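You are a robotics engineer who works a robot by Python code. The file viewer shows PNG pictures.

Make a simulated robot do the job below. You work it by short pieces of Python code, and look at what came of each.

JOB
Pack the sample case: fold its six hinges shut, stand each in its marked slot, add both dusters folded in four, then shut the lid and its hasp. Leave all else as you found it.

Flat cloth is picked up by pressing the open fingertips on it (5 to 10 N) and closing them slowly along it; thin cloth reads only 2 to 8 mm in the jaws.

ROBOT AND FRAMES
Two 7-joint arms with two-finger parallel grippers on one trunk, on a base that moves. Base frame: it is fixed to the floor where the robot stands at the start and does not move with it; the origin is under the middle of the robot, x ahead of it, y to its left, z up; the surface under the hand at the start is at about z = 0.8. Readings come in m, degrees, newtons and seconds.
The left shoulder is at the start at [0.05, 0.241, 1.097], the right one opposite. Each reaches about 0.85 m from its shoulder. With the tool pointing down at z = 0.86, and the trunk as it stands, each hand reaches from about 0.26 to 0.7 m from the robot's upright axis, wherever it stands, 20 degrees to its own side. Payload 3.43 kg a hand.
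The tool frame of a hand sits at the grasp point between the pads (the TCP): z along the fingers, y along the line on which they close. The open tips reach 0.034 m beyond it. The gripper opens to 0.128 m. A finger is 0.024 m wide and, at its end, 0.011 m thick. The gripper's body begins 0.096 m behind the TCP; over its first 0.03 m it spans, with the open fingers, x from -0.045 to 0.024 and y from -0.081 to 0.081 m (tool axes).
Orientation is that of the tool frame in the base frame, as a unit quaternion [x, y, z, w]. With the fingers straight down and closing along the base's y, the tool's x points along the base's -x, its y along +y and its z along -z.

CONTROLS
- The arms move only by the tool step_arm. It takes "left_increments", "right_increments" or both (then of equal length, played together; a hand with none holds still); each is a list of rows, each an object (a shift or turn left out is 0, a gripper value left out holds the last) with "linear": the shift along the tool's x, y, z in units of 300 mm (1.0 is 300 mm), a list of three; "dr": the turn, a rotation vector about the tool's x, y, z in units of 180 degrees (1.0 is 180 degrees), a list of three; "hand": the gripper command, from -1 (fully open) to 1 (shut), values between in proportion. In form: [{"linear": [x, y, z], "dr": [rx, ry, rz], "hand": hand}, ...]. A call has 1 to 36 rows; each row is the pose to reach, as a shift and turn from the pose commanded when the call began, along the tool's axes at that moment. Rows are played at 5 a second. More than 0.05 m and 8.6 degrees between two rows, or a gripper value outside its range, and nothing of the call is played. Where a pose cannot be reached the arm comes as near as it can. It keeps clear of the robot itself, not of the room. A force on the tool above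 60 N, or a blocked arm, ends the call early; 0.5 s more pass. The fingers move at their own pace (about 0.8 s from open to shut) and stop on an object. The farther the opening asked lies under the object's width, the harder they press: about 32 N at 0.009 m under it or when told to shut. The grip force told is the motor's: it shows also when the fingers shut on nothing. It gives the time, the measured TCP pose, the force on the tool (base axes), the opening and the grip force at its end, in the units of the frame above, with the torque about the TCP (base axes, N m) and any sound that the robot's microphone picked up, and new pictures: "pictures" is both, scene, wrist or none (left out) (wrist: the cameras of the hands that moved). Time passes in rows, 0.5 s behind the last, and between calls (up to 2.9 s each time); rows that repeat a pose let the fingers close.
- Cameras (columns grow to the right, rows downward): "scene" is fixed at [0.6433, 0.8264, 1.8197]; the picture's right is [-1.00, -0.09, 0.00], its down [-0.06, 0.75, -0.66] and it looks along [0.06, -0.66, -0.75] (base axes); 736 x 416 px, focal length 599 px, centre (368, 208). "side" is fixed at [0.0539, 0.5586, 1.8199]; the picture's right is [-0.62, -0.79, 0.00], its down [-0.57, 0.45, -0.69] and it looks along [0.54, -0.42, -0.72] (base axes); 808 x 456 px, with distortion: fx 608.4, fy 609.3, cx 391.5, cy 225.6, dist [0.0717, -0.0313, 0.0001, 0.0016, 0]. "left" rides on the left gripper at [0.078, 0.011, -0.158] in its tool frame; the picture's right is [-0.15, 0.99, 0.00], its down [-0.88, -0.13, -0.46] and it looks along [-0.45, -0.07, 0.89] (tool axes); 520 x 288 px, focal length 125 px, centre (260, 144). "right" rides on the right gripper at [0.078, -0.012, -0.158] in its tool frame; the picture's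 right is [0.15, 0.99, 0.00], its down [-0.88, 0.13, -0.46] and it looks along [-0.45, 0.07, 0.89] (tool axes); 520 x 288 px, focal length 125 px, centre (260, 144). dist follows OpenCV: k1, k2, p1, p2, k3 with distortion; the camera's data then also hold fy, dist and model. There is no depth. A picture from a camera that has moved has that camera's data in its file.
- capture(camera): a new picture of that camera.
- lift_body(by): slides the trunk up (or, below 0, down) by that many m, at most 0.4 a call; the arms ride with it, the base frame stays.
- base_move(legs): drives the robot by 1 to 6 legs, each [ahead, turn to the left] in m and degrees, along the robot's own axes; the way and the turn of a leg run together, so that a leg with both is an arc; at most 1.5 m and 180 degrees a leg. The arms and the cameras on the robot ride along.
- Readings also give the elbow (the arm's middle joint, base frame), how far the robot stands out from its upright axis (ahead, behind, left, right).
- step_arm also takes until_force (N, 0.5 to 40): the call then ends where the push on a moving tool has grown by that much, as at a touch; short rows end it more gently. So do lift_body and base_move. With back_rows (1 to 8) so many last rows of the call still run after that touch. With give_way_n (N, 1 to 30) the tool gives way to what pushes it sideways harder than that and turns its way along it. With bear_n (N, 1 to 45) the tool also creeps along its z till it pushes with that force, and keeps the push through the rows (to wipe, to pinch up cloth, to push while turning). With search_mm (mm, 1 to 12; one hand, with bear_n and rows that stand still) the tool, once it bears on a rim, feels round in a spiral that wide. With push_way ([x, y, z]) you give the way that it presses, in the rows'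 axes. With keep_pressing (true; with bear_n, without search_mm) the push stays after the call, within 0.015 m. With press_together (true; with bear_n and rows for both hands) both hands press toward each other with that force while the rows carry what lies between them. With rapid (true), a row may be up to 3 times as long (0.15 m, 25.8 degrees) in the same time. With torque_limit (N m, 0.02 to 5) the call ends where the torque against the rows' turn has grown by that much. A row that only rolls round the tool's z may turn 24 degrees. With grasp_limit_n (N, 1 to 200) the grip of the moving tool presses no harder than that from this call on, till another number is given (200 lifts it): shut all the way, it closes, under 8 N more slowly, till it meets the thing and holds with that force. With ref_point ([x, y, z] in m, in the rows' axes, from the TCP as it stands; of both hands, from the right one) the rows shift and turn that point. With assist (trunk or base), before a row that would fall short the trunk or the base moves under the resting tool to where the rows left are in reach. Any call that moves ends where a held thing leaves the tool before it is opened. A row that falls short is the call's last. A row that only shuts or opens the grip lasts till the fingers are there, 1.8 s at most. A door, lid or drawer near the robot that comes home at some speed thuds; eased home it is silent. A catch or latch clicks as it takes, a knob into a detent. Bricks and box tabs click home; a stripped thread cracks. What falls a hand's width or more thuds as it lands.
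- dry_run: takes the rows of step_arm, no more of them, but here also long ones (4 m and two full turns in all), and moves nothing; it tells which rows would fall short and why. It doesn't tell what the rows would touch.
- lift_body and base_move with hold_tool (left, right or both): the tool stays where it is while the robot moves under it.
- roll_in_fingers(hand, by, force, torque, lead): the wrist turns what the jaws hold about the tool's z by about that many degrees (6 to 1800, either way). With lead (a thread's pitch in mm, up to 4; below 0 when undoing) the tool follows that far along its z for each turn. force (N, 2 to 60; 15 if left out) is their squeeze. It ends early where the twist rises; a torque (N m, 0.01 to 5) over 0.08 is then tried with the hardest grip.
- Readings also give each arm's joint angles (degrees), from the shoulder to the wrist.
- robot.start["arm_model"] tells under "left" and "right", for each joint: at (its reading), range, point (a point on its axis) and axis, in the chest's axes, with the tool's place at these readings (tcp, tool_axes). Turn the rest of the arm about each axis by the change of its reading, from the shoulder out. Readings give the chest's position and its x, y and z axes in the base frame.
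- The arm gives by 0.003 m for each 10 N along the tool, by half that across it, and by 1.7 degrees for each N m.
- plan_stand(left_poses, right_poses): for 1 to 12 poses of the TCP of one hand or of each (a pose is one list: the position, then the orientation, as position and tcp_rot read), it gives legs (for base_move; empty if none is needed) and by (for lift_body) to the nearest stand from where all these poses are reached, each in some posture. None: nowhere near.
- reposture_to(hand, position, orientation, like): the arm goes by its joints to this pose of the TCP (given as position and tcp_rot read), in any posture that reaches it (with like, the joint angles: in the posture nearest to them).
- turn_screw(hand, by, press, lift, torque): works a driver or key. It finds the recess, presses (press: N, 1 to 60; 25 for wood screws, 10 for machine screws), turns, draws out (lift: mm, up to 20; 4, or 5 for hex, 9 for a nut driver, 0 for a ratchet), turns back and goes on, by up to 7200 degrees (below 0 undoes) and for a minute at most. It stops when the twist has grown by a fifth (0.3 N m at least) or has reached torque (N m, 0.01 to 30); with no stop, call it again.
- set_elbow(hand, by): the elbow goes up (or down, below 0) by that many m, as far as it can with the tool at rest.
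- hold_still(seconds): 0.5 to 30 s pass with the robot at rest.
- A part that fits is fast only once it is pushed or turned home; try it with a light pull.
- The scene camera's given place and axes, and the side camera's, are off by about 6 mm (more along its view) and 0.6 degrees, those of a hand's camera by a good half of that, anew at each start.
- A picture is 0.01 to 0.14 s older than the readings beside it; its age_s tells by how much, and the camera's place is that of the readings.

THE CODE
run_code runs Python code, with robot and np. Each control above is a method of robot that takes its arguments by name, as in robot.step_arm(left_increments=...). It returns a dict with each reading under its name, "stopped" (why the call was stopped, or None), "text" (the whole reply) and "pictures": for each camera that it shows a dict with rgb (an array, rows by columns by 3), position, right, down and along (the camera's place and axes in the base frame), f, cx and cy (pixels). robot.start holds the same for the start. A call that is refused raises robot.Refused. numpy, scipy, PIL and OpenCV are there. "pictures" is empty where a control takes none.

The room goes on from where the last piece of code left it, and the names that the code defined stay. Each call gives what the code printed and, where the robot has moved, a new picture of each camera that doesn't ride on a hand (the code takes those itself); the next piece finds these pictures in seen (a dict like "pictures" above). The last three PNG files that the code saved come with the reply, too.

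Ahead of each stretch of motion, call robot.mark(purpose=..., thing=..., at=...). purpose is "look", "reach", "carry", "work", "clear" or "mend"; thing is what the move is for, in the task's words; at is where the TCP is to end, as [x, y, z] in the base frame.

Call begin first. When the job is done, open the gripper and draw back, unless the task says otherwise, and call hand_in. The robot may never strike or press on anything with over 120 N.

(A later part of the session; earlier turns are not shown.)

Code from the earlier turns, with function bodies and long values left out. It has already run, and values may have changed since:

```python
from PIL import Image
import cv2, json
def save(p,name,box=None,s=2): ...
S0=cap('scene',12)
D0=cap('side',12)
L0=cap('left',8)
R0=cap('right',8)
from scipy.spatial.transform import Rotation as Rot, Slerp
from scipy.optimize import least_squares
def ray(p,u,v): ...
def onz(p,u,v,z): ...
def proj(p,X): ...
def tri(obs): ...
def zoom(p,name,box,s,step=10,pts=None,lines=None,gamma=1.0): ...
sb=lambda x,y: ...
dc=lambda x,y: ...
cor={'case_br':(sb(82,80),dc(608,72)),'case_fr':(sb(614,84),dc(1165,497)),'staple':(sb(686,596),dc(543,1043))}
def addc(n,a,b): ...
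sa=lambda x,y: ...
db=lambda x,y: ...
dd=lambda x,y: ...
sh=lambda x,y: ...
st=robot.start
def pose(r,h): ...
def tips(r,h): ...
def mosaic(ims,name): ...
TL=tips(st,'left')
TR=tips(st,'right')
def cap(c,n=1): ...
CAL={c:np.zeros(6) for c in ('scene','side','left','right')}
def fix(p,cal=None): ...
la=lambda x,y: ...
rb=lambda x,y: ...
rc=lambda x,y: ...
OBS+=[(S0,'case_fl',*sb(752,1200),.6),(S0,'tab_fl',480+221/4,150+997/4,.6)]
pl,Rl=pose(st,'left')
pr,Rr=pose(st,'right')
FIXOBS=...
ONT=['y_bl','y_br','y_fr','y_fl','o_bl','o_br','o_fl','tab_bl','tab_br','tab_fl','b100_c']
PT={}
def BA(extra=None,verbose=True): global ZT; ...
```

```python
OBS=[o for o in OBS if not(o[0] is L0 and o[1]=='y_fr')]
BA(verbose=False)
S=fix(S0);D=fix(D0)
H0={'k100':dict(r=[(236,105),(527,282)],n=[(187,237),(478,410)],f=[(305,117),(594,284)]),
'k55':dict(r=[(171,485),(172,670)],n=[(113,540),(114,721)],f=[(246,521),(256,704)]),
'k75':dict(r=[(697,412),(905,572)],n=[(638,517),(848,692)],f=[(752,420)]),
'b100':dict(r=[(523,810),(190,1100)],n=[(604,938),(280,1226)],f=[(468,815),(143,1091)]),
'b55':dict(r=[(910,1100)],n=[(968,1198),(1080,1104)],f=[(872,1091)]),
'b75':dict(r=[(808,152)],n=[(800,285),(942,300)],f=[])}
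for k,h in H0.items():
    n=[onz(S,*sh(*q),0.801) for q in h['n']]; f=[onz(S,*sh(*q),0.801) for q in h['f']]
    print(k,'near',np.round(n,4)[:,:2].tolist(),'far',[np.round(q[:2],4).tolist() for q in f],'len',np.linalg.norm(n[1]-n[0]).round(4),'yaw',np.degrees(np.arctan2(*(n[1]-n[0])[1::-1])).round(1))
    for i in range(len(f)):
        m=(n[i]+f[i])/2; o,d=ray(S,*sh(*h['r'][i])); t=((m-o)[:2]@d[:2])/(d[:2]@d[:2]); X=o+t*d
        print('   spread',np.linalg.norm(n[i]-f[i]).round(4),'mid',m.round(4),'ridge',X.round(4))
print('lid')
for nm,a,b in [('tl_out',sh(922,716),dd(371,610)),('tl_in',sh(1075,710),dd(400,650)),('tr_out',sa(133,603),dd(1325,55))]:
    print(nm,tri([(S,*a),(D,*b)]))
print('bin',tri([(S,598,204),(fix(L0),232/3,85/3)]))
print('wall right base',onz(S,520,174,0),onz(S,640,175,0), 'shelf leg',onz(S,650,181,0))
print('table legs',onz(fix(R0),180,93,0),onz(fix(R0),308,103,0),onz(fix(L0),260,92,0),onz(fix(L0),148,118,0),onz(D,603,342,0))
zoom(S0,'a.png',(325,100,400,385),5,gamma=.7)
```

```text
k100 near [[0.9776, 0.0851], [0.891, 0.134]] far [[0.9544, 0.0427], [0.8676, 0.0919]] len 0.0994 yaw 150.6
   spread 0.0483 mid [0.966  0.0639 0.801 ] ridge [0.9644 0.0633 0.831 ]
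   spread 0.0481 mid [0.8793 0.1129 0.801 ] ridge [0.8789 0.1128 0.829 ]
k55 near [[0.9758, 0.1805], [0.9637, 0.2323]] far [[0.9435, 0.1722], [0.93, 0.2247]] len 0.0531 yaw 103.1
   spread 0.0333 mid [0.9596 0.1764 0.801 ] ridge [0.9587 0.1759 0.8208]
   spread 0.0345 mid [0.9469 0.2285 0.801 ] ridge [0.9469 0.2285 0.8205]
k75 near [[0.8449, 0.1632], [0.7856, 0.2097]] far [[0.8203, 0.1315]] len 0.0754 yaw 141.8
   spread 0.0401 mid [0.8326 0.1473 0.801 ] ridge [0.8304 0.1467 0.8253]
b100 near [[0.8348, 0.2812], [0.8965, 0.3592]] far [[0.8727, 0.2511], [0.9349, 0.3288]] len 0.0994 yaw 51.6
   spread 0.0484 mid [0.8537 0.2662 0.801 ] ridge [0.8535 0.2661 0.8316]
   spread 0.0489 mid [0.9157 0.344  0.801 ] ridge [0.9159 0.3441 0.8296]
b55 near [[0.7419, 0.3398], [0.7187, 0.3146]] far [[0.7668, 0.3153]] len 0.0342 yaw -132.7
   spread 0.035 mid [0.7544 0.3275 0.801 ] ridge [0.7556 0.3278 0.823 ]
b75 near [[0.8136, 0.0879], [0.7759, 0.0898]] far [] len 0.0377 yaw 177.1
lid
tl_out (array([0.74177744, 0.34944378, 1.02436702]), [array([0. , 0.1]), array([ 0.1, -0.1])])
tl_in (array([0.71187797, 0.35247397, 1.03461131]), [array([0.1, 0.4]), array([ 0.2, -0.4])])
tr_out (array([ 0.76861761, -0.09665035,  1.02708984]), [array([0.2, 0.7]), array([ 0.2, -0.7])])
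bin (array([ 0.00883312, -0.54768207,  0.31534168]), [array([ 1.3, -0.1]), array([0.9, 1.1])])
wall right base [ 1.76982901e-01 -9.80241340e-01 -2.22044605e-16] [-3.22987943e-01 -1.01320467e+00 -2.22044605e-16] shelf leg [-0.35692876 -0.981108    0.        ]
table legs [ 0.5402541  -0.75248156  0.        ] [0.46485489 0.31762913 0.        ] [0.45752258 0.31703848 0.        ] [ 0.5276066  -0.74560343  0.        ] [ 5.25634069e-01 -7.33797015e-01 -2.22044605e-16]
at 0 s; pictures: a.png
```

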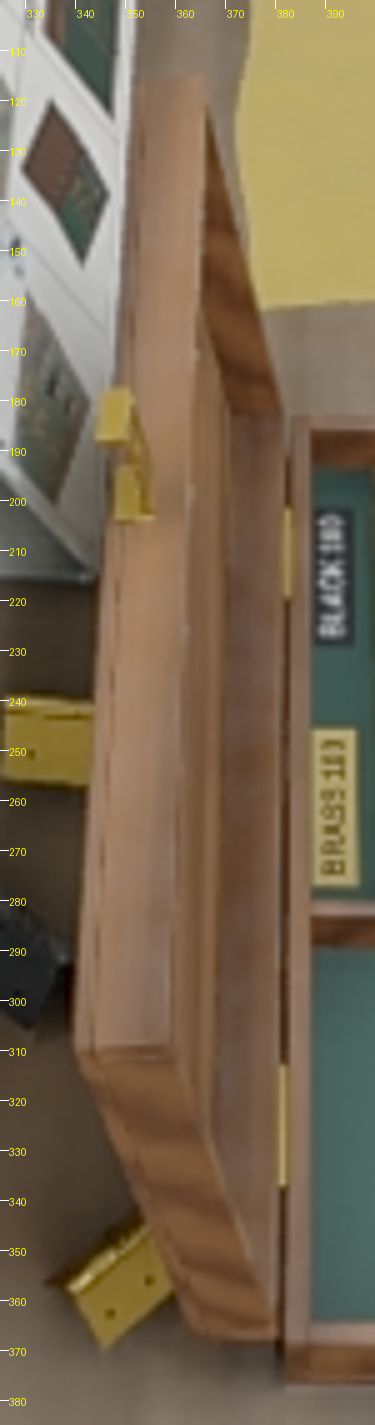

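```python
AM=st['arm_model']
def rodr(a,t):
    K=np.array([[0,-a[2],a[1]],[a[2],0,-a[0]],[-a[1],a[0],0]]); return np.eye(3)+np.sin(t)*K+(1-np.cos(t))*K@K
AX={h:np.array(AM[h]['axis'])/np.linalg.norm(AM[h]['axis'],axis=1)[:,None] for h in AM}
PJ={h:np.array(AM[h]['point']) for h in AM}
def fk(h,q):
    m=AM[h]; R=np.eye(3); t=np.zeros(3); pts=[]; axs=[]
    for i in range(7):
        pts.append(R@PJ[h][i]+t); axs.append(R@AX[h][i])
        Ri=rodr(AX[h][i],np.radians(q[i]-m['at'][i])); ti=PJ[h][i]-Ri@PJ[h][i]
        t=R@ti+t; R=R@Ri
    return R@np.array(m['tcp'])+t, R@np.array(m['tool_axes']).T, np.array(pts), np.array(axs)
P_=PJ['left']
print('upper',np.linalg.norm(P_[3]-P_[1]),'fore',np.linalg.norm(P_[5]-P_[3]))
for e in (2,10,20,30,45,60):
    q=list(AM['left']['at']); q[3]=e; _,_,pp,_=fk('left',q); print(e,np.linalg.norm(pp[5]-pp[1]).round(3))
def down(yaw,tilt=0,roll=0):
    # yaw 0: start orientation (tool x = -base x); tilt about tool y; roll about tool x
    return Rot.from_euler('z',yaw,degrees=True)*Rot.from_quat([0,1,0,0])*Rot.from_euler('y',tilt,degrees=True)*Rot.from_euler('x',roll,degrees=True)
def PZ(p,R): return [float(x) for x in p]+[float(x) for x in R.as_quat()]
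for nm,ps in dict(k55=[PZ([.953,.2025,.842],down(-76.5))],k100=[PZ([.9226,.0884,.842],down(-29))],b100=[PZ([.885,.305,.842],down(51))]).items():
    r=robot.plan_stand(left_poses=ps); print(nm,r['text'])
r=robot.dry_run(left_increments=[{'linear':[-.5,0,0]}]); print(r)
print('trunk',tri([(S,648,195),(D,655,400)]))
zoom(D0,'a.png',(600,100,808,456),3.5)
zoom(S0,'b.png',(560,0,736,416),3)
mosaic([zoom(L0,None,(40,0,260,80),4,step=20),zoom(R0,None,(130,0,380,80),3,step=20)],'c.png')
```

```text
upper 0.31064800015451577 fore 0.3006402501329455
2 0.611
10 0.611
20 0.608
30 0.6
45 0.579
60 0.548
k55 legs: [[0.225, 0.0], [0.0, -60.0]]
by: -0.1
k100 legs: [[0.225, 0.0], [0.0, -60.0]]
by: -0.1
b100 legs: [[0.225, 0.0], [0.0, -30.0]]
by: 0.0
{'stopped': None, 'text': 'every row is in reach', 'every row is in reach': '', 'pictures': {}}
trunk (array([ 0.16631691, -0.04417327,  0.91812848]), [array([-1.6, -5.7]), array([-3. ,  7.2])])
at 0 s; pictures: scene, side, a.png, b.png, c.png
```

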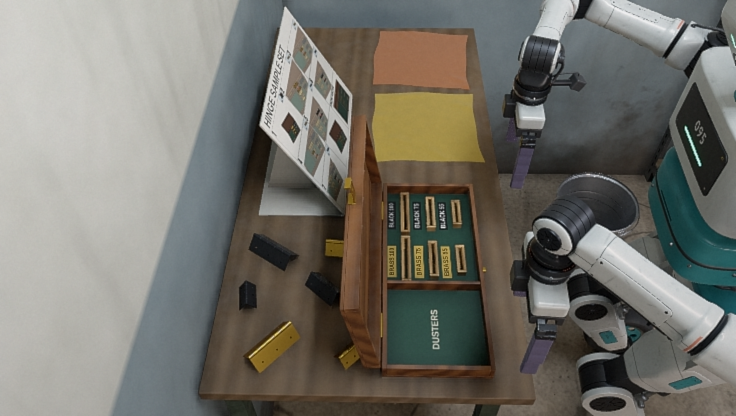

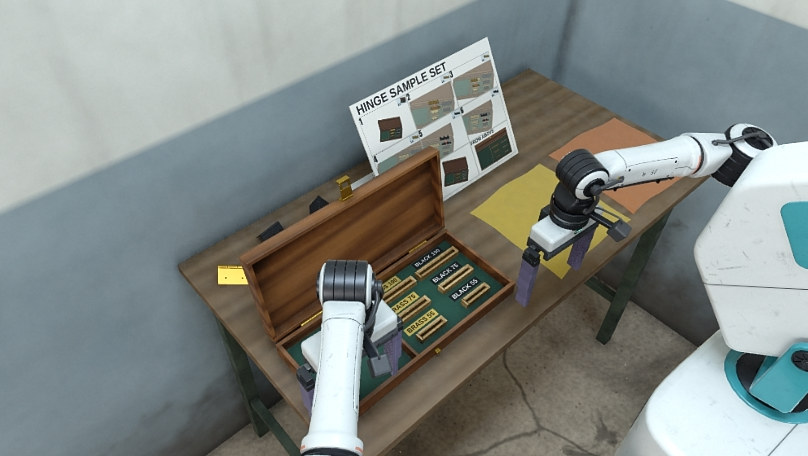

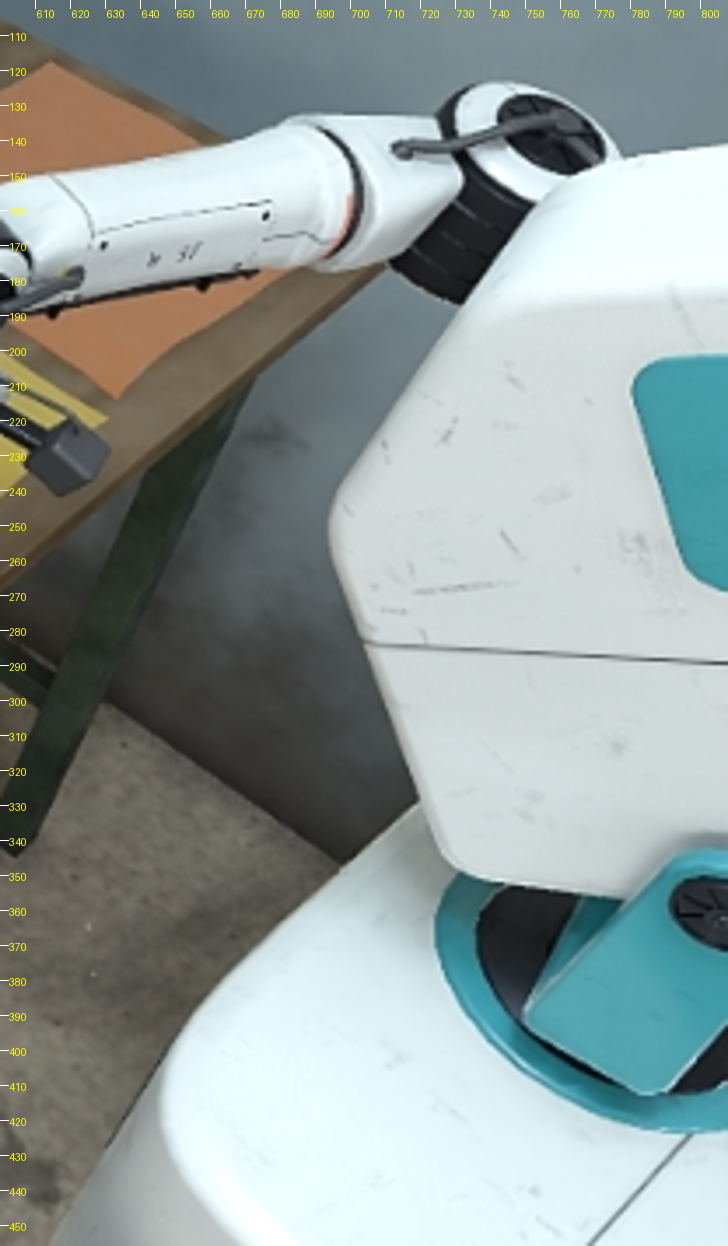

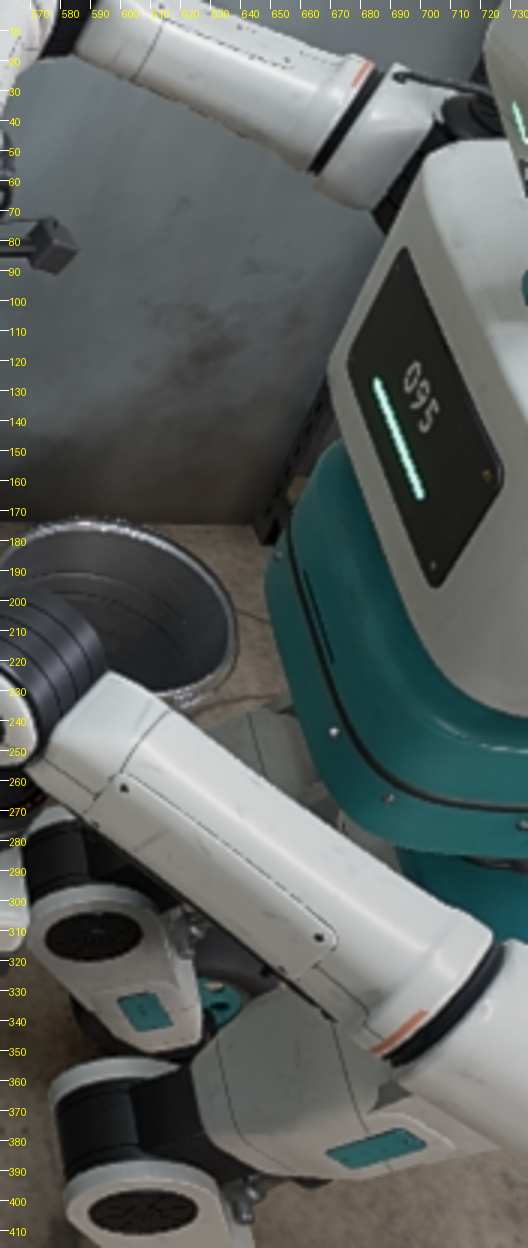

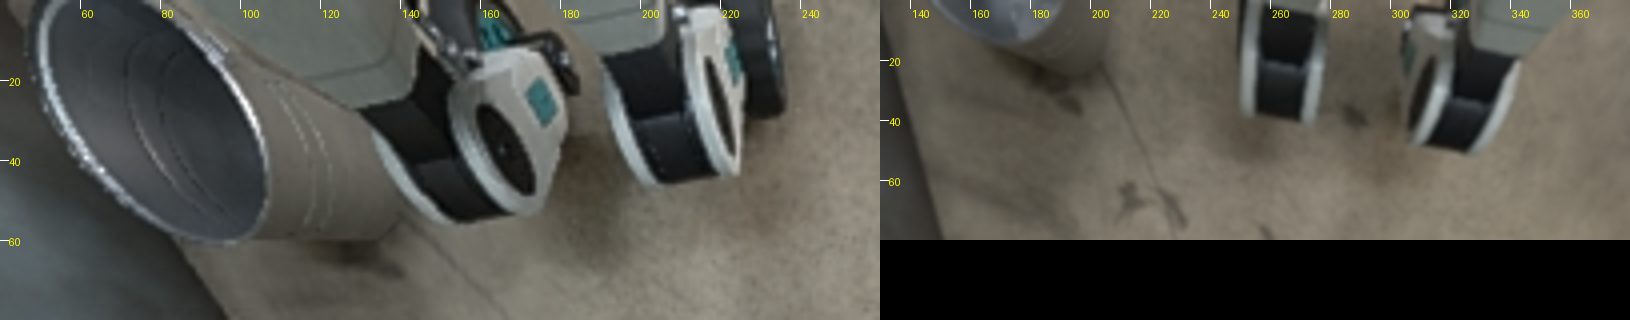

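```python
def boxl(p,R,lo,hi):
    c=[np.array([x,y,z]) for x in(lo[0],hi[0]) for y in(lo[1],hi[1]) for z in(lo[2],hi[2])]
    return [[p+R.apply(a),p+R.apply(b)] for i,a in enumerate(c) for b in c[i+1:] if np.sum(a!=b)==1]
def gl(p,R):
    return boxl(p,R,(-.024,-.072,-.155),(.024,.072,-.096))+boxl(p,R,(.066,-.026,-.18),(.095,.004,-.15))+[[p+R.apply([.04*np.cos(t),.04*np.sin(t),z]) for t in np.linspace(0,6.29,25)] for z in(-.16,-.2)]
a=zoom(D,None,(505,135,645,320),5,lines=gl(pr,Rr),gamma=.8)
b=zoom(S,None,(490,25,600,200),5.3,lines=gl(pr,Rr),gamma=.8)
mosaic([a,b],'a.png')
zoom(S,'b.png',(500,185,610,385),5,lines=gl(pl,Rl),gamma=.8)
L=fix(L0);Rc=fix(R0)
print('r knee inner hub',tri([(S,591,312),(L,166,37.5)]),'l knee outer',tri([(S,608,403.5),(L,220,27)]))
print('label',tri([(S,*sb(422,457)),(D,*dc(502,708))]),tri([(S,*sb(493,648)),(D,*dc(315,932))]),tri([(S,*sb(265,454)),(D,*dc(353,572))]))
for y in (-.3,0,.2,.4):
  for x in (.95,1.05):
    print(x,y,robot.plan_stand(left_poses=[PZ([x,y,.9],down(0))])['text'].replace('\n',' '))
```

```text
r knee inner hub (array([ 0.12072605, -0.09327055,  0.36707601]), [array([-0.1, -0. ]), array([ 0., -0.])]) l knee outer (array([0.13190034, 0.18383235, 0.39904154]), [array([-0.1, -0. ]), array([-0. , -0.1])])
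label (array([0.57291338, 0.04810168, 0.80587686]), [array([0.1, 0.2]), array([ 0.1, -0.2])]) (array([0.54898632, 0.12830486, 0.80819132]), [array([-0., -0.]), array([-0.,  0.])]) (array([0.62811343, 0.05153819, 0.80676863]), [array([0. , 0.1]), array([ 0. , -0.1])])
0.95 -0.3 legs: [[0.0, -45.0], [0.3182, 0.0], [0.0, -45.0]] by: 0.0
1.05 -0.3 legs: None by: None
0.95 0 legs: [[0.225, 0.0], [0.0, -90.0]] by: 0.0
1.05 0 legs: None by: None
0.95 0.2 legs: [[0.225, 0.0], [0.0, -60.0]] by: -0.1
1.05 0.2 legs: [[0.0, 48.4], [0.9031, 0.0], [0.0, -138.4]] by: 0.0
0.95 0.4 legs: [[0.0, 60.9], [0.7722, 0.0], [0.0, -120.9]] by: 0.0
1.05 0.4 legs: [[0.0, 52.1], [0.8551, 0.0], [0.0, -112.1]] by: 0.0
at 0 s; pictures: scene, side, a.png, b.png
```

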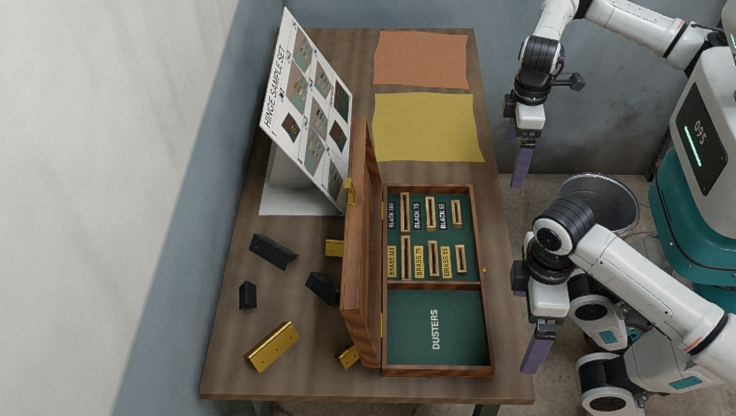

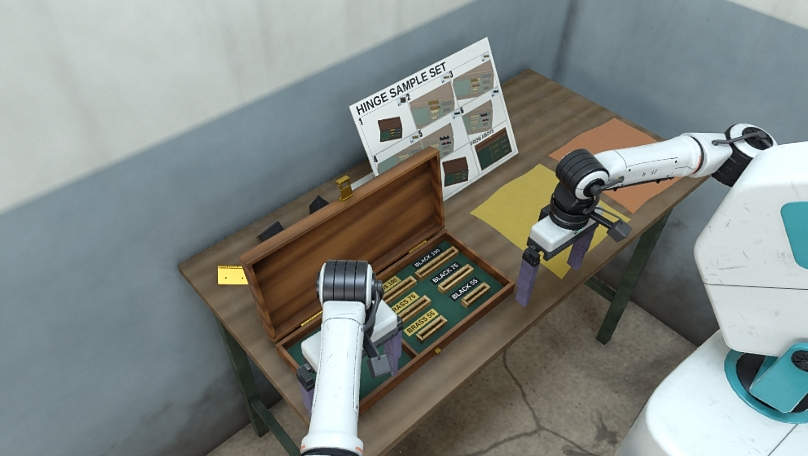

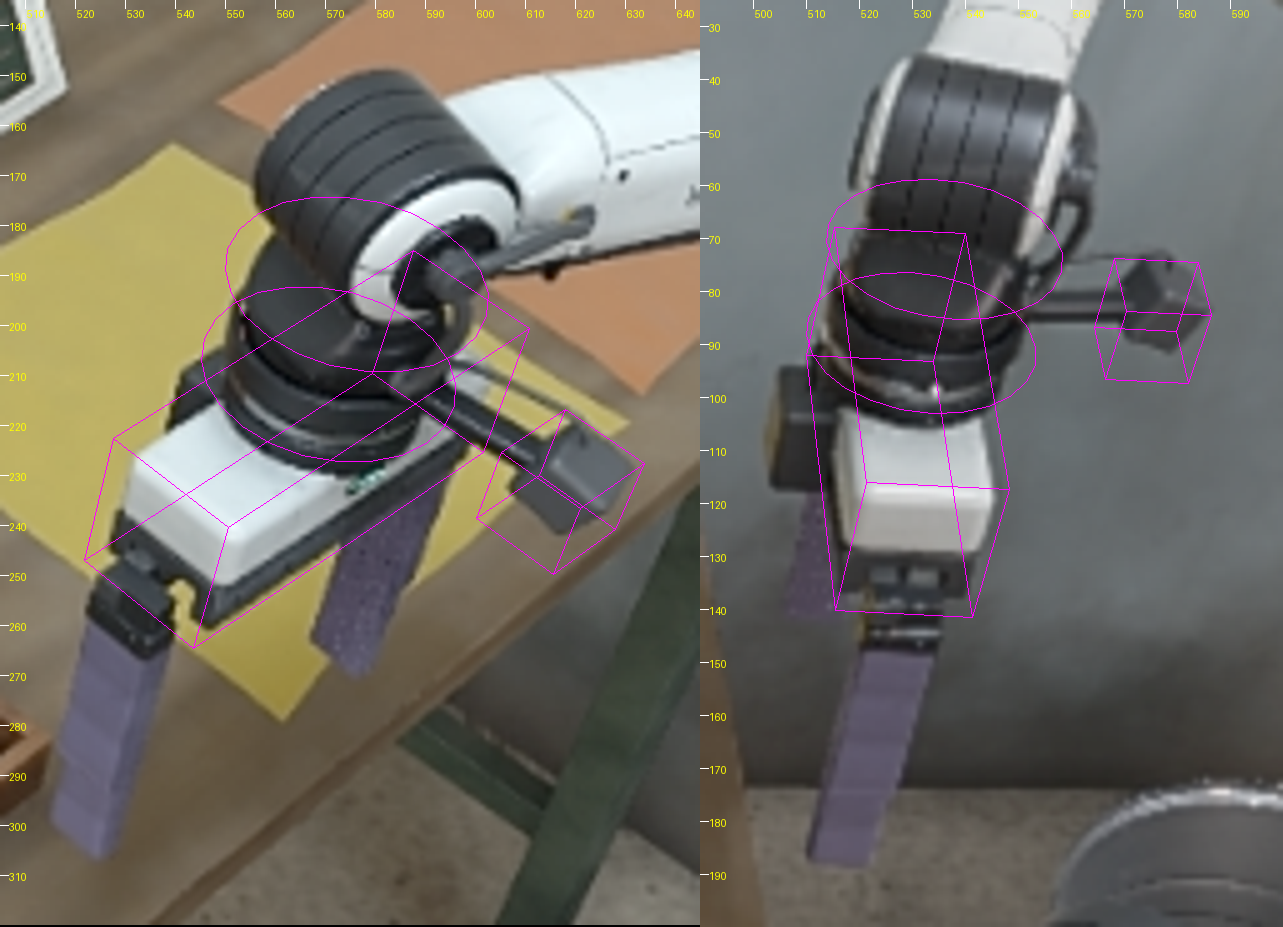

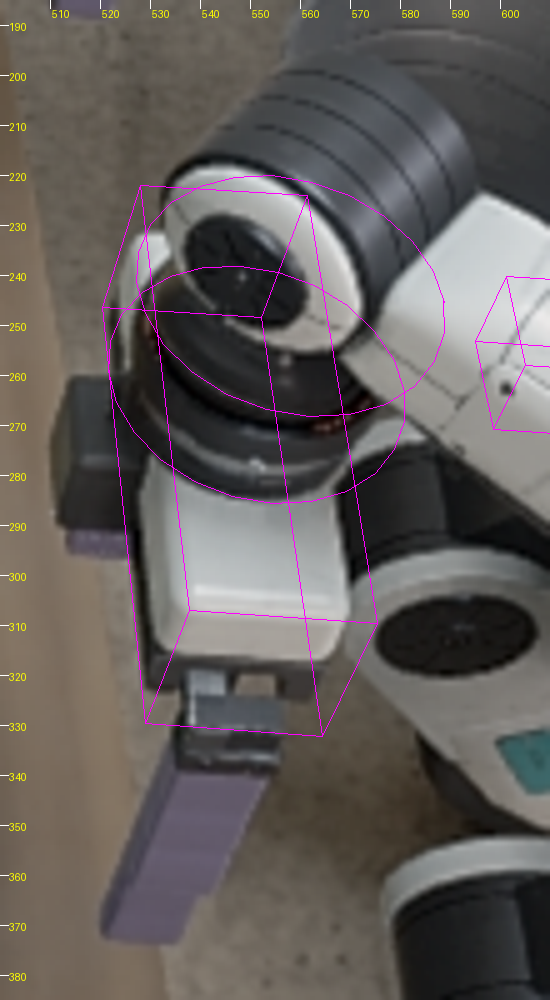

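```python
print('wheel',[onz(L,u,v,z).round(3) for u,v,z in[(236,15,.15),(235,28,.12),(227,29,.12)]])
print('leg',[onz(L,u,v,0).round(3) for u,v in[(258,91.5),(262.7,90.5)]],onz(Rc,308,102.5,0))
# case frame: u = depth (towards back), v = along the case (left), origin on hinge line at middle
cv=(PT['case_bl']-PT['case_br'])+(PT['case_fl']-PT['case_fr']); CY=np.degrees(np.arctan2(-cv[0],cv[1])); print('case yaw',CY)
RC=Rot.from_euler('z',CY,degrees=True); C0=(PT['case_bl']+PT['case_br'])/2; C0[2]=0
toC=lambda X:RC.inv().apply(np.array(X)-C0); frC=lambda X:RC.apply(X)+C0
for n in ['case_bl','case_br','case_fl','case_fr','staple','lid_tl_out','lid_tr_in','hasp_tip_r','hasp_root_l','card_br','card_tl','card_tr','tab_bl','tab_br','tab_fl']: print(n,toC(PT[n]).round(4))
print(toC([0.71187797,0.35247397,1.03461131]),toC([0.76861761,-0.09665035,1.02708984]))
print('card foot',[toC(onz(S,u,v,.803)).round(3) for u,v in[(259,215),(344,216)]])
for k in('k100','k75','k55','b100','b75','b55'):
    print(k,[toC(PT[k+'_%d'%i]).round(4).tolist() for i in range(4) if k+'_%d'%i in PT])
```

```text
wheel [array([0.014, 0.241, 0.15 ]), array([0.061, 0.219, 0.12 ]), array([0.058, 0.168, 0.12 ])]
leg [array([0.451, 0.301, 0.   ]), array([0.449, 0.341, 0.   ])] [0.46089559 0.31632496 0.        ]
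case yaw 3.407295753556693
case_bl [-1.000e-04  2.234e-01  8.305e-01]
case_br [ 1.000e-04 -2.234e-01  8.329e-01]
case_fl [-0.1983  0.2242  0.835 ]
case_fr [-0.1985 -0.2245  0.8334]
staple [-2.043e-01  1.000e-04  8.223e-01]
lid_tl_out [0.0653 0.2223 1.0244]
lid_tr_in [ 0.0389 -0.2238  1.0312]
hasp_tip_r [ 0.0566 -0.0111  1.0726]
hasp_root_l [0.0496 0.0126 1.0319]
card_br [ 0.0854 -0.57    0.8063]
card_tl [ 0.2379 -0.1534  1.0627]
card_tr [ 0.2366 -0.5709  1.0639]
tab_bl [0.3224 0.2634 0.8001]
tab_br [ 0.3262 -0.8961  0.8003]
tab_fl [-0.2709  0.2606  0.8001]
[0.03562708 0.22712456 1.03461131] [ 0.06557339 -0.22457806  1.02708984]
card foot [array([ 0.276, -0.15 ,  0.803]), array([ 0.087, -0.151,  0.803])]
k100 [[-0.0373, -0.2082, 0.8214], [-0.0574, -0.2067, 0.8234], [-0.0568, -0.0941, 0.8213], [-0.0371, -0.0958, 0.8187]]
k75 [[-0.0931, -0.1972, 0.8199], [-0.1129, -0.1958, 0.8212], [-0.1125, -0.1063, 0.8225], [-0.0929, -0.1065, 0.8219]]
k55 [[-0.15, -0.1876, 0.8207], [-0.1689, -0.1864, 0.8214], [-0.1685, -0.1158, 0.8224], [-0.1505, -0.1166, 0.8223]]
b100 [[-0.0376, -0.0849, 0.8191], [-0.0571, -0.0839, 0.8212]]
b75 [[-0.0936, -0.0724, 0.8195], [-0.1128, -0.0709, 0.8222]]
b55 [[-0.1498, -0.0629, 0.8192], [-0.1684, -0.0613, 0.8221], [-0.1686, 0.0071, 0.8215], [-0.15, 0.0059, 0.8187]]
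at 0 s; pictures: none, as the robot has not moved
```

```python
RNG={h:np.array(AM[h]['range']) for h in AM}
def chest(b): # x,y,heading,z
    return np.array([b[0],b[1],b[3]]),Rot.from_euler('z',b[2],degrees=True).as_matrix()
def swivel(h,pp):
    s,e,w=pp[1],pp[3],pp[5]; n=(w-s)/np.linalg.norm(w-s)
    up=np.array([0,0,1.])-n*n[2]; up/=np.linalg.norm(up); out=np.cross(up,n)*(1 if h=='left' else -1)
    return np.degrees(np.arctan2((e-s)@out,(e-s)@up))   # 0 elbow up, 90 outward
def ik(h,b,p,R,q0,sw=None,it=60):
    c,Rb=chest(b); pt=Rb.T@(np.array(p)-c); Rt=Rb.T@R.as_matrix(); q=np.array(q0,float)
    for i in range(it):
        P,M,pp,ax=fk(h,q)
        e=np.concatenate([pt-P,0.3*Rot.from_matrix(Rt@M.T).as_rotvec()])
        J=np.vstack([np.cross(ax,P-pp).T,0.3*ax.T])
        if sw is not None:
            s0=swivel(h,pp); g=np.zeros(7)
            for j in range(4):
                qq=q.copy(); qq[j]+=.1; g[j]=(swivel(h,fk(h,qq)[2])-s0)/.1
            J=np.vstack([J,0.05*g]); e=np.append(e,0.05*np.radians((sw-s0+180)%360-180))
        if np.abs(e).max()<2e-4: break
        dq=J.T@np.linalg.solve(J@J.T+1e-4*np.eye(len(e)),e)
        dq*=min(1,0.4/np.abs(dq).max())
        q=q+np.degrees(dq); q[6]=(q[6]+180)%360-180
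        q[3]=max(q[3],8)
    return q,np.abs(e[:6]).max()
def grid(lo,hi,d=.012):
    return np.stack(np.meshgrid(*[np.linspace(a,b,max(2,int((b-a)/d)+2)) for a,b in zip(lo,hi)]),-1).reshape(-1,3)
def hand_pts(h,op):
    s=1 if h=='left' else -1
    G=[grid((-.022,-.067,-.142),(.022,.067,-.096)),grid((-.045,-.022,-.142),(-.02,.022,-.098)),grid((.062,s*.011-.015,-.188),(.097,s*.011+.015,-.155))]
    for k in(1,-1):
        G.append(grid((-.012,op/2,0),(.012,op/2+.011,.034))*[1,k,1]); G.append(grid((-.014,op/2,-.096),(.014,op/2+.017,0))*[1,k,1])
    G.append(np.array([[.036*np.cos(t),.036*np.sin(t),z] for t in np.linspace(0,6.28,18) for z in np.linspace(-.14,-.21,7)]))
    return np.vstack(G)
def dbox(X,lo,hi):
    d=np.maximum(np.array(lo)-X,X-np.array(hi)); return np.linalg.norm(np.maximum(d,0),axis=1)+np.minimum(d.max(1),0)
LIDA=100
def obst(X):
    Y=toC(X); o={}
    a=np.radians(LIDA); s=np.array([-np.cos(a),0,np.sin(a)]); t=np.array([np.sin(a),0,np.cos(a)])
    Z=Y-[.002,0,.833]; Z=np.stack([Z@s,Z[:,1],Z@t],1)
    o['lid']=np.min([dbox(Z,(0,-.225,.023),(.202,.225,.032)),dbox(Z,(.193,-.225,0),(.202,.225,.032)),dbox(Z,(0,-.225,0),(.01,.225,.032)),dbox(Z,(0,-.225,0),(.202,-.216,.032)),dbox(Z,(0,.216,0),(.202,.225,.032))],0)
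    o['hasp']=dbox(Y,(.043,-.014,1.03),(.073,.014,1.078))
    n=np.array([-.26,0,.152]); n/=np.linalg.norm(n); m=np.array([n[2],0,-n[0]]); Z=Y-[.085,0,.803]; Z=np.stack([Z@m,Z[:,1],Z@n],1)
    o['card']=dbox(Z,(0,-.572,-.15),(.303,-.15,.002))
    o['wall']=.328-Y[:,0]
    o['case']=np.min([dbox(Y,(-.2,-.225,.8),(-.192,.225,.834)),dbox(Y,(-.008,-.225,.8),(0,.225,.834)),dbox(Y,(-.2,-.225,.8),(0,-.216,.834)),dbox(Y,(-.2,.216,.8),(0,.225,.834)),dbox(Y,(-.2,.04,.8),(0,.048,.828))],0)
    return o
def clear_hand(h,p,R,op):
    o=obst(p+R.apply(hand_pts(h,op))); k=min(o,key=lambda k:o[k].min()); return o[k].min(),k
def clear_arm(h,b,q):
    c,Rb=chest(b); _,_,pp,ax=fk(h,q); pp=pp@Rb.T+c
    t=np.linspace(0,1,16)[:,None]
    X=np.vstack([pp[1]+(pp[3]-pp[1])*t,pp[3]+(pp[5]-pp[3])*t,pp[5]+np.outer([-.015,.015],Rb@ax[5])]); rad=np.concatenate([np.full(16,.055),np.linspace(.055,.036,16),[.04,.04]])
    o=obst(X); k=min(o,key=lambda k:(o[k]-rad).min()); return (o[k]-rad).min(),k
HG={'b100':dict(c=[.8847,.305],yaw=51.5,L=.1),'b75':dict(c=[.775,.070],yaw=-3,L=.075),'b55':dict(c=[.7357,.3074],yaw=46,L=.055),
    'k100':dict(c=[.9226,.0884],yaw=-29.4,L=.1),'k75':dict(c=[.803,.1705],yaw=-38.2,L=.075),'k55':dict(c=[.953,.2025],yaw=-76.5,L=.055)}
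SL={c+str(n):np.array([u,v,.821]) for c,v in(('b',-.028),('k',-.1515)) for n,u in((100,-.0473),(75,-.103),(55,-.1593))}
def tcp_from_tip(tip,R): return np.array(tip)-R.apply([0,0,.034])
print(down(0,20).apply([0,0,1]), swivel('left',PJ['left']),swivel('right',PJ['right']))
for k,g in HG.items():
    for fl in(0,180):
        s=''
        for tl in(-40,-30,-20,-10,0,10,20,30,40):
            R=down(g['yaw']+fl,tl); p=tcp_from_tip([*g['c'],.81+.012*abs(np.sin(np.radians(tl)))],R)
            d,w=clear_hand('left',p,R,.04 if k=='b55' else .05); s+=' %d:%d%s'%(tl,d*1000,w[0])
        print(k,fl,s)
for k in('b100','k100','b75','k75','b55','k55'):
    for fl in(-90,90):
        s=''
        for tl in(-40,-30,-20,-10,0,10,20,30,40):
            R=down(CY+fl,tl); p=tcp_from_tip(frC(SL[k])+[0,0,.002+.012*abs(np.sin(np.radians(tl)))],R)
            d,w=clear_hand('left',p,R,.02); s+=' %d:%d%s'%(tl,d*1000,w[0])
        print('slot',k,fl,s)
```

```text
[-0.34202014  0.         -0.93969262] 86.44846981117382 88.56418685238408
b100 0  -40:-3l -30:-1l -20:12l -10:29l 0:52l 10:37w 20:18w 30:1w 40:-14w
b100 180  -40:-41w -30:-26w -20:-8w -10:13w 0:38w 10:58l 20:41l 30:22l 40:5l
b75 0  -40:-4l -30:-4l -20:-4l -10:-4l 0:-4l 10:0l 20:-3l 30:12c 40:10c
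b75 180  -40:10c -30:12c -20:22c -10:2l 0:-4l 10:-4l 20:-4l 30:-4l 40:-4l
b55 0  -40:-4l -30:-4l -20:-4l -10:-4l 0:-4l 10:-4l 20:-4l 30:-4l 40:0l
b55 180  -40:0l -30:-2l -20:-4l -10:-4l 0:-4l 10:-4l 20:-4l 30:-4l 40:-4l
k100 0  -40:-4l -30:7l -20:25l -10:45c 0:32c 10:16c 20:-6w 30:-37w 40:-64w
k100 180  -40:-86w -30:-68w -20:-44w -10:-17w 0:14w 10:42w 20:52h 30:27h 40:6l
k75 0  -40:-4l -30:-4l -20:-4l -10:-4l 0:-4l 10:0l 20:24l 30:50h 40:51l
k75 180  -40:26c -30:41c -20:34l -10:15l 0:-4l 10:-4l 20:-4l 30:-4l 40:-4l
k55 0  -40:6w -30:2w -20:-1w -10:-5w 0:-9w 10:-14w 20:-19w 30:-24w 40:-28w
k55 180  -40:-28w -30:-24w -20:-19w -10:-14w 0:-9w 10:-5w 20:-1w 30:2w 40:6w
slot b100 -90  -40:18c -30:18c -20:18c -10:18c 0:18c 10:18c 20:18c 30:18c 40:18c
slot b100 90  -40:18c -30:18c -20:18c -10:18c 0:18c 10:18c 20:18c 30:18c 40:18c
slot k100 -90  -40:18c -30:18c -20:18c -10:18c 0:18c 10:16l 20:1l 30:1l 40:1l
slot k100 90  -40:1l -30:1l -20:1l -10:16l 0:18c 10:18c 20:18c 30:18c 40:18c
slot b75 -90  -40:39c -30:45c -20:50c -10:54c 0:56c 10:56c 20:56c 30:58c 40:59c
slot b75 90  -40:59c -30:58c -20:56c -10:56c 0:56c 10:54c 20:50c 30:45c 40:39c
slot k75 -90  -40:55c -30:54c -20:53c -10:52c 0:52c 10:49c 20:44c 30:39c 40:33c
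slot k75 90  -40:33c -30:39c -20:44c -10:49c 0:52c 10:52c 20:53c 30:54c 40:55c
slot b55 -90  -40:11c -30:11c -20:11c -10:11c 0:11c 10:11c 20:11c 30:11c 40:11c
slot b55 90  -40:11c -30:11c -20:11c -10:11c 0:11c 10:11c 20:11c 30:11c 40:11c
slot k55 -90  -40:11c -30:11c -20:11c -10:11c 0:11c 10:11c 20:11c 30:11c 40:11c
slot k55 90  -40:11c -30:11c -20:11c -10:11c 0:11c 10:11c 20:11c 30:11c 40:11c
at 0 s; pictures: none, as the robot has not moved
```

```python
def edgepts(p,rows=None,cols=None,rng=None):
    g=p['rgb'].astype(float).mean(2); out=[]
    if rows is not None:
        for v in rows:
            a,b=rng(v); s=cv2.GaussianBlur(g[v-2:v+3,a:b].mean(0)[None],(0,0),2)[0]; d=np.abs(np.diff(s)); i=d.argmax(); out.append((a+i+1,v+.5))
    else:
        for u in cols:
            a,b=rng(u); s=cv2.GaussianBlur(g[a:b,u-2:u+3].mean(1)[None],(0,0),2)[0]; d=np.abs(np.diff(s)); i=d.argmax(); out.append((u+.5,a+i+1))
    return out
e1=edgepts(S,rows=range(10,410,20),rng=lambda v:(int(238-v*.305-20),int(238-v*.305+20)))
e2=edgepts(D,cols=range(10,400,20),rng=lambda u:(max(0,int(214-u*.46-20)),int(214-u*.46+20)))
def plane(p,e):
    d=np.array([ray(p,*q)[1] for q in e]); n=np.linalg.svd(d)[2][-1]; return n,n@p['position']
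(n1,c1),(n2,c2)=plane(S,e1),plane(D,e2)
for y in(-.3,0,.3,.6):
    X=np.linalg.solve(np.array([n1,n2,[0,1,0]]),[c1,c2,y]); print(X.round(3),toC(X).round(3))
g=HG['b55']; a=np.array([np.cos(np.radians(g['yaw'])),np.sin(np.radians(g['yaw'])),0])
for sh_ in(0,.01):
  for fl,sg in((0,1),(180,-1)):
    for ro in(0,-8,8):
        s=''
        for tl in(35,40,45,50,55,60):
            R=down(g['yaw']+fl,sg*tl,ro); p=tcp_from_tip(np.array([*g['c'],.809+.012*abs(np.sin(np.radians(tl)))])+a*sh_,R)
            d,w=clear_hand('left',p,R,.036); s+=' %d:%d%s'%(tl,d*1000,w[0])
        print(sh_,fl,ro,s)
```

```text
[ 1.05 -0.3   1.1 ] [ 0.334 -0.444  1.1  ]
[1.031 0.    1.099] [ 0.334 -0.144  1.099]
[1.013 0.3   1.099] [0.333 0.157 1.099]
[0.995 0.6   1.099] [0.333 0.457 1.099]
0 0 0  35:-1l 40:1l 45:1l 50:0l 55:0l 60:-1l
0 0 -8  35:1l 40:0l 45:0l 50:0l 55:0l 60:1l
0 0 8  35:-3l 40:-1l 45:0l 50:0l 55:1l 60:0l
0 180 0  35:0l 40:1l 45:1l 50:0l 55:0l 60:-1l
0 180 -8  35:-3l 40:-1l 45:0l 50:0l 55:1l 60:0l
0 180 8  35:1l 40:0l 45:0l 50:0l 55:0l 60:1l
0.01 0 0  35:1l 40:5l 45:4l 50:5l 55:5l 60:6l
0.01 0 -8  35:5l 40:6l 45:6l 50:7l 55:7l 60:8l
0.01 0 8  35:1l 40:5l 45:5l 50:4l 55:3l 60:4l
0.01 180 0  35:5l 40:5l 45:4l 50:5l 55:5l 60:6l
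0.01 180 -8  35:4l 40:5l 45:5l 50:4l 55:3l 60:4l
0.01 180 8  35:5l 40:6l 45:6l 50:7l 55:7l 60:8l
at 0 s; pictures: none, as the robot has not moved
```

```python
_ob=obst
def obst(X):
    o=_ob(X); o['wall']=o['wall']+.005; return o
def grasp(k,fl,tl,ro=0,s=0,h=.011):
    g=HG[k]; a=np.array([np.cos(np.radians(g['yaw'])),np.sin(np.radians(g['yaw'])),0])
    R=Rot.from_euler('z',g['yaw']+fl,degrees=True)*Rot.from_quat([0,1,0,0])*Rot.from_euler('x',ro,degrees=True)*Rot.from_euler('y',tl,degrees=True)
    return tcp_from_tip(np.array([*g['c'],.8+h+.012*abs(np.sin(np.radians(tl)))])+a*s,R),R
def slotp(k,fl,tl):
    R=down(CY+fl,tl); return tcp_from_tip(frC(SL[k])+[0,0,.002+.012*abs(np.sin(np.radians(tl)))],R),R
for ro in(-10,10): print(ro,[clear_hand('left',*grasp('k55',fl,0,ro),.04) for fl in(0,180)])
qL0=np.array(AM['left']['at'])
def ev(b,p,R,sws=(30,50,70,90)):
    s=''
    for sw in sws:
        q,e=ik('left',b,p,R,[100,50,-100,80,-60,80,0],sw)
        m=np.minimum(q-RNG['left'][:,0],RNG['left'][:,1]-q); d,w=clear_arm('left',b,q)
        s+=' | '+('X%d'%(e*1000) if e>.002 else 'm%d(j%d) %d%s j7=%d'%(m[:6].min(),m[:6].argmin()+1,d*1000,w[0],q[6]))
    return s
T={'b100':grasp('b100',0,0),'b75':grasp('b75',180,-20),'b55':grasp('b55',0,42,0,.01),'b55f':grasp('b55',180,-42,0,.01),'k100':grasp('k100',0,-10),'k75':grasp('k75',0,22),'k75f':grasp('k75',180,-15),'k55':grasp('k55',0,0,10),'k55b':grasp('k55',0,0,-10),
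 's_b100':slotp('b100',90,0),'s_b75+':slotp('b75',90,-20),'s_b75-':slotp('b75',-90,-20),'s_b55+':slotp('b55',90,42),'s_b55-':slotp('b55',-90,42),'s_k100':slotp('k100',-90,-10),'s_k75':slotp('k75',-90,22),'s_k55':slotp('k55',-90,0)}
for b in([.215,.06,-30,1.2],):
    print(b)
    for k,(p,R) in T.items(): print(k,ev(b,p,R))
```

```text
-10 [(np.float64(0.0189991573454204), 'wall'), (np.float64(-0.03331492681298976), 'wall')]
10 [(np.float64(-0.03331492681298976), 'wall'), (np.float64(0.0189991573454204), 'wall')]
[0.215, 0.06, -30, 1.2]
b100  | m-23(j3) 82w j7=-112 | m-1(j3) 79l j7=-103 | m33(j3) 62l j7=-99 | m35(j6) 39l j7=-99
b75  | m-9(j3) 25h j7=30 | m10(j3) 19h j7=40 | m34(j3) 6h j7=46 | m23(j6) -6h j7=49
b55  | m-15(j3) 67l j7=-149 | m14(j3) 67l j7=-141 | m23(j6) 65l j7=-133 | m15(j6) 59l j7=-128
b55f  | m-15(j3) 67l j7=30 | m14(j3) 67l j7=38 | m23(j6) 65l j7=46 | m15(j6) 59l j7=51
k100  | m-11(j3) 40h j7=-171 | m9(j3) 37h j7=-162 | m34(j3) 31h j7=-158 | m45(j6) 24h j7=-159
k75  | m-10(j3) 32h j7=178 | m10(j3) 29h j7=-174 | m26(j6) 24h j7=-170 | m15(j6) 19h j7=-169
k75f  | m-14(j3) 32h j7=1 | m6(j3) 30h j7=9 | m32(j3) 27h j7=13 | m21(j6) 23h j7=14
k55  | X44 | X49 | X53 | X52
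k55b  | m-13(j3) 63w j7=134 | m8(j3) 61w j7=141 | m35(j3) 61w j7=144 | m42(j6) 39l j7=143
s_b100  | m-17(j3) 38h j7=12 | m-2(j3) 39h j7=14 | m20(j4) 38h j7=12 | m20(j4) 38h j7=7
s_b75+  | m-5(j3) 94l j7=17 | m8(j3) 94l j7=23 | m25(j4) 69h j7=25 | m16(j6) 49h j7=24
s_b75-  | m-30(j3) 106l j7=-105 | m-20(j3) 98l j7=-144 | m3(j4) 95l j7=-162 | m3(j4) 94l j7=-174
s_b55+  | m-62(j5) 135l j7=104 | m-63(j3) 146l j7=53 | m-8(j3) 139l j7=0 | m-18(j3) 141l j7=-24
s_b55-  | m0(j3) 138l j7=-163 | m11(j3) 123h j7=-154 | m19(j6) 65h j7=-148 | m3(j6) 23h j7=-146
s_k100  | m-8(j3) 51l j7=-167 | m6(j3) 52l j7=-161 | m26(j3) 49h j7=-162 | m30(j4) 35h j7=-166
s_k75  | m1(j3) 96l j7=-173 | m15(j3) 96l j7=-164 | m29(j6) 80h j7=-160 | m14(j6) 32h j7=-159
s_k55  | m1(j3) 154l j7=-142 | m13(j3) 141h j7=-138 | m24(j4) 92h j7=-140 | m24(j4) 48h j7=-143
at 0 s; pictures: none, as the robot has not moved
```

```python
T={'b100':grasp('b100',0,0),'b75':grasp('b75',180,-18),'b55':grasp('b55',180,-42,0,.01),'k100':grasp('k100',180,8),'k75':grasp('k75',180,-15),'k55':grasp('k55',180,0,10),
 's_b100':slotp('b100',90,0),'s_b75':slotp('b75',90,-18),'s_b55':slotp('b55',90,-42),'s_k100':slotp('k100',90,8),'s_k75':slotp('k75',90,-15),'s_k55':slotp('k55',90,0)}
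for k,(p,R) in T.items(): print(k,p.round(3),clear_hand('left',p,R,.02 if k[0]=='s' else .045))
for b in([.2,.1,-30,1.225],[.215,.11,-20,1.225],[.2,.13,-30,1.225],[.2,.1,-45,1.225]):
    print(b)
    for k,(p,R) in T.items(): print(k,ev(b,p,R,(60,75,90)))
```

```text
b100 [0.885 0.305 0.845] (np.float64(0.05277404935343814), 'lid')
b75 [0.785 0.069 0.847] (np.float64(0.02121569240468374), 'lid')
b55 [0.758 0.331 0.844] (np.float64(0.0013927987629077532), 'lid')
k100 [0.918 0.091 0.846] (np.float64(0.041347669092164724), 'card')
k75 [0.81  0.165 0.847] (np.float64(0.025845718898227364), 'lid')
k55 [0.947 0.201 0.844] (np.float64(0.0189991573454204), 'wall')
s_b100 [0.644 0.093 0.857] (np.float64(0.0183), 'case')
s_b75 [0.589 0.079 0.859] (np.float64(0.05663889137307802), 'case')
s_b55 [0.534 0.064 0.856] (np.float64(0.01169999999999996), 'case')
s_k100 [ 0.651 -0.026  0.858] (np.float64(0.018299999999999914), 'case')
s_k75 [ 0.597 -0.043  0.859] (np.float64(0.047261205915484925), 'case')
s_k55 [ 0.54  -0.037  0.857] (np.float64(0.01169999999999996), 'case')
[0.2, 0.1, -30, 1.225]
b100  | m21(j3) 74l j7=-99 | m46(j6) 61l j7=-97 | m38(j6) 45l j7=-97
b75  | m24(j3) 8h j7=42 | m33(j6) -1h j7=45 | m26(j6) -11h j7=47
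b55  | m28(j6) 72l j7=44 | m24(j6) 70l j7=48 | m18(j6) 66l j7=51
k100  | m25(j3) 29h j7=13 | m42(j3) 25h j7=15 | m45(j4) 19h j7=14
k75  | m22(j3) 27h j7=10 | m31(j6) 25h j7=12 | m23(j6) 21h j7=12
k55  | m25(j3) 61w j7=-38 | m44(j3) 61l j7=-37 | m44(j6) 46l j7=-38
s_b100  | m12(j3) 39h j7=13 | m29(j4) 38h j7=11 | m29(j4) 38h j7=7
s_b75  | m17(j3) 91h j7=22 | m31(j3) 73h j7=22 | m20(j6) 63h j7=20
s_b55  | m18(j3) 108h j7=23 | m14(j6) 76h j7=26 | m4(j6) 56h j7=27
s_k100  | m18(j3) 52l j7=14 | m34(j3) 51h j7=13 | m43(j4) 41h j7=10
s_k75  | m22(j3) 96l j7=15 | m33(j6) 84h j7=16 | m22(j6) 58h j7=16
s_k55  | m20(j3) 126h j7=35 | m32(j3) 94h j7=34 | m35(j4) 69h j7=31
[0.215, 0.11, -20, 1.225]
b100  | m24(j3) 70l j7=-99 | m43(j3) 59l j7=-98 | m38(j6) 45l j7=-98
b75  | m25(j3) -4h j7=36 | m30(j6) -11h j7=39 | m25(j6) -18h j7=40
b55  | m28(j6) 74l j7=45 | m24(j6) 72l j7=50 | m19(j6) 69l j7=53
k100  | m24(j4) 10h j7=4 | m24(j4) 8h j7=5 | m24(j4) 5h j7=5
k75  | m24(j3) 20h j7=6 | m30(j6) 19h j7=8 | m23(j6) 16h j7=8
k55  | m26(j3) 61l j7=-44 | m31(j4) 54l j7=-43 | m31(j4) 44l j7=-44
s_b100  | m18(j3) 38h j7=9 | m33(j3) 38h j7=8 | m36(j6) 38h j7=6
s_b75  | m21(j3) 95l j7=17 | m31(j6) 82h j7=18 | m19(j6) 73h j7=17
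s_b55  | m11(j2) 122h j7=17 | m12(j6) 97h j7=19 | m2(j6) 85h j7=20
s_k100  | m22(j3) 52l j7=8 | m35(j3) 52l j7=8 | m42(j2) 49h j7=6
s_k75  | m14(j2) 96l j7=8 | m18(j2) 96l j7=10 | m21(j2) 82h j7=10
s_k55  | m22(j2) 135h j7=28 | m27(j2) 107h j7=28 | m31(j2) 88h j7=26
[0.2, 0.13, -30, 1.225]
b100  | m21(j3) 75l j7=-95 | m45(j3) 62l j7=-94 | m38(j6) 47l j7=-94
b75  | m25(j3) 5h j7=42 | m32(j6) -3h j7=45 | m26(j6) -12h j7=46
b55  | m32(j6) 80l j7=47 | m27(j6) 78l j7=52 | m21(j6) 75l j7=56
k100  | m25(j3) 27h j7=13 | m40(j4) 23h j7=14 | m40(j4) 19h j7=14
k75  | m23(j3) 27h j7=11 | m31(j6) 25h j7=13 | m24(j6) 22h j7=13
k55  | m26(j3) 61w j7=-37 | m44(j3) 61l j7=-36 | m44(j4) 47l j7=-37
s_b100  | m15(j3) 39h j7=14 | m32(j3) 38h j7=12 | m33(j4) 38h j7=9
s_b75  | m19(j3) 91h j7=21 | m32(j6) 74h j7=21 | m20(j6) 63h j7=20
s_b55  | m19(j3) 113h j7=20 | m13(j6) 83h j7=23 | m3(j6) 67h j7=24
s_k100  | m20(j3) 52l j7=13 | m34(j3) 51h j7=13 | m44(j6) 41h j7=10
s_k75  | m23(j3) 96l j7=12 | m29(j2) 88h j7=14 | m22(j6) 67h j7=14
s_k55  | m21(j3) 128h j7=33 | m33(j3) 97h j7=32 | m36(j6) 74h j7=30
[0.2, 0.1, -45, 1.225]
b100  | m-12(j3) 79w j7=-97 | m47(j6) 65l j7=-96 | m37(j6) 46l j7=-96
b75  | m18(j3) 23h j7=49 | m37(j6) 13h j7=53 | m28(j6) 1h j7=54
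b55  | m-27(j3) 73l j7=42 | m-20(j3) 68l j7=47 | m-13(j3) 63l j7=50
k100  | m19(j3) 47h j7=23 | m45(j3) 41h j7=24 | m45(j6) 34h j7=23
k75  | m13(j3) 35h j7=16 | m33(j6) 33h j7=17 | m24(j6) 28h j7=17
k55  | m18(j3) 60w j7=-30 | m52(j6) 60w j7=-30 | m43(j6) 48l j7=-32
s_b100  | m-3(j3) 40h j7=21 | m16(j4) 39h j7=16 | m16(j4) 38h j7=11
s_b75  | m10(j3) 79h j7=32 | m21(j4) 57h j7=31 | m20(j6) 42h j7=28
s_b55  | m15(j3) 95h j7=33 | m19(j6) 49h j7=36 | m7(j6) 10h j7=37
s_k100  | m9(j3) 53l j7=26 | m28(j4) 42h j7=22 | m28(j4) 27h j7=18
s_k75  | m18(j3) 97l j7=26 | m33(j3) 66h j7=27 | m23(j6) 27h j7=26
s_k55  | m14(j3) 114h j7=49 | m22(j4) 75h j7=46 | m22(j4) 37h j7=41
at 0 s; pictures: none, as the robot has not moved
```

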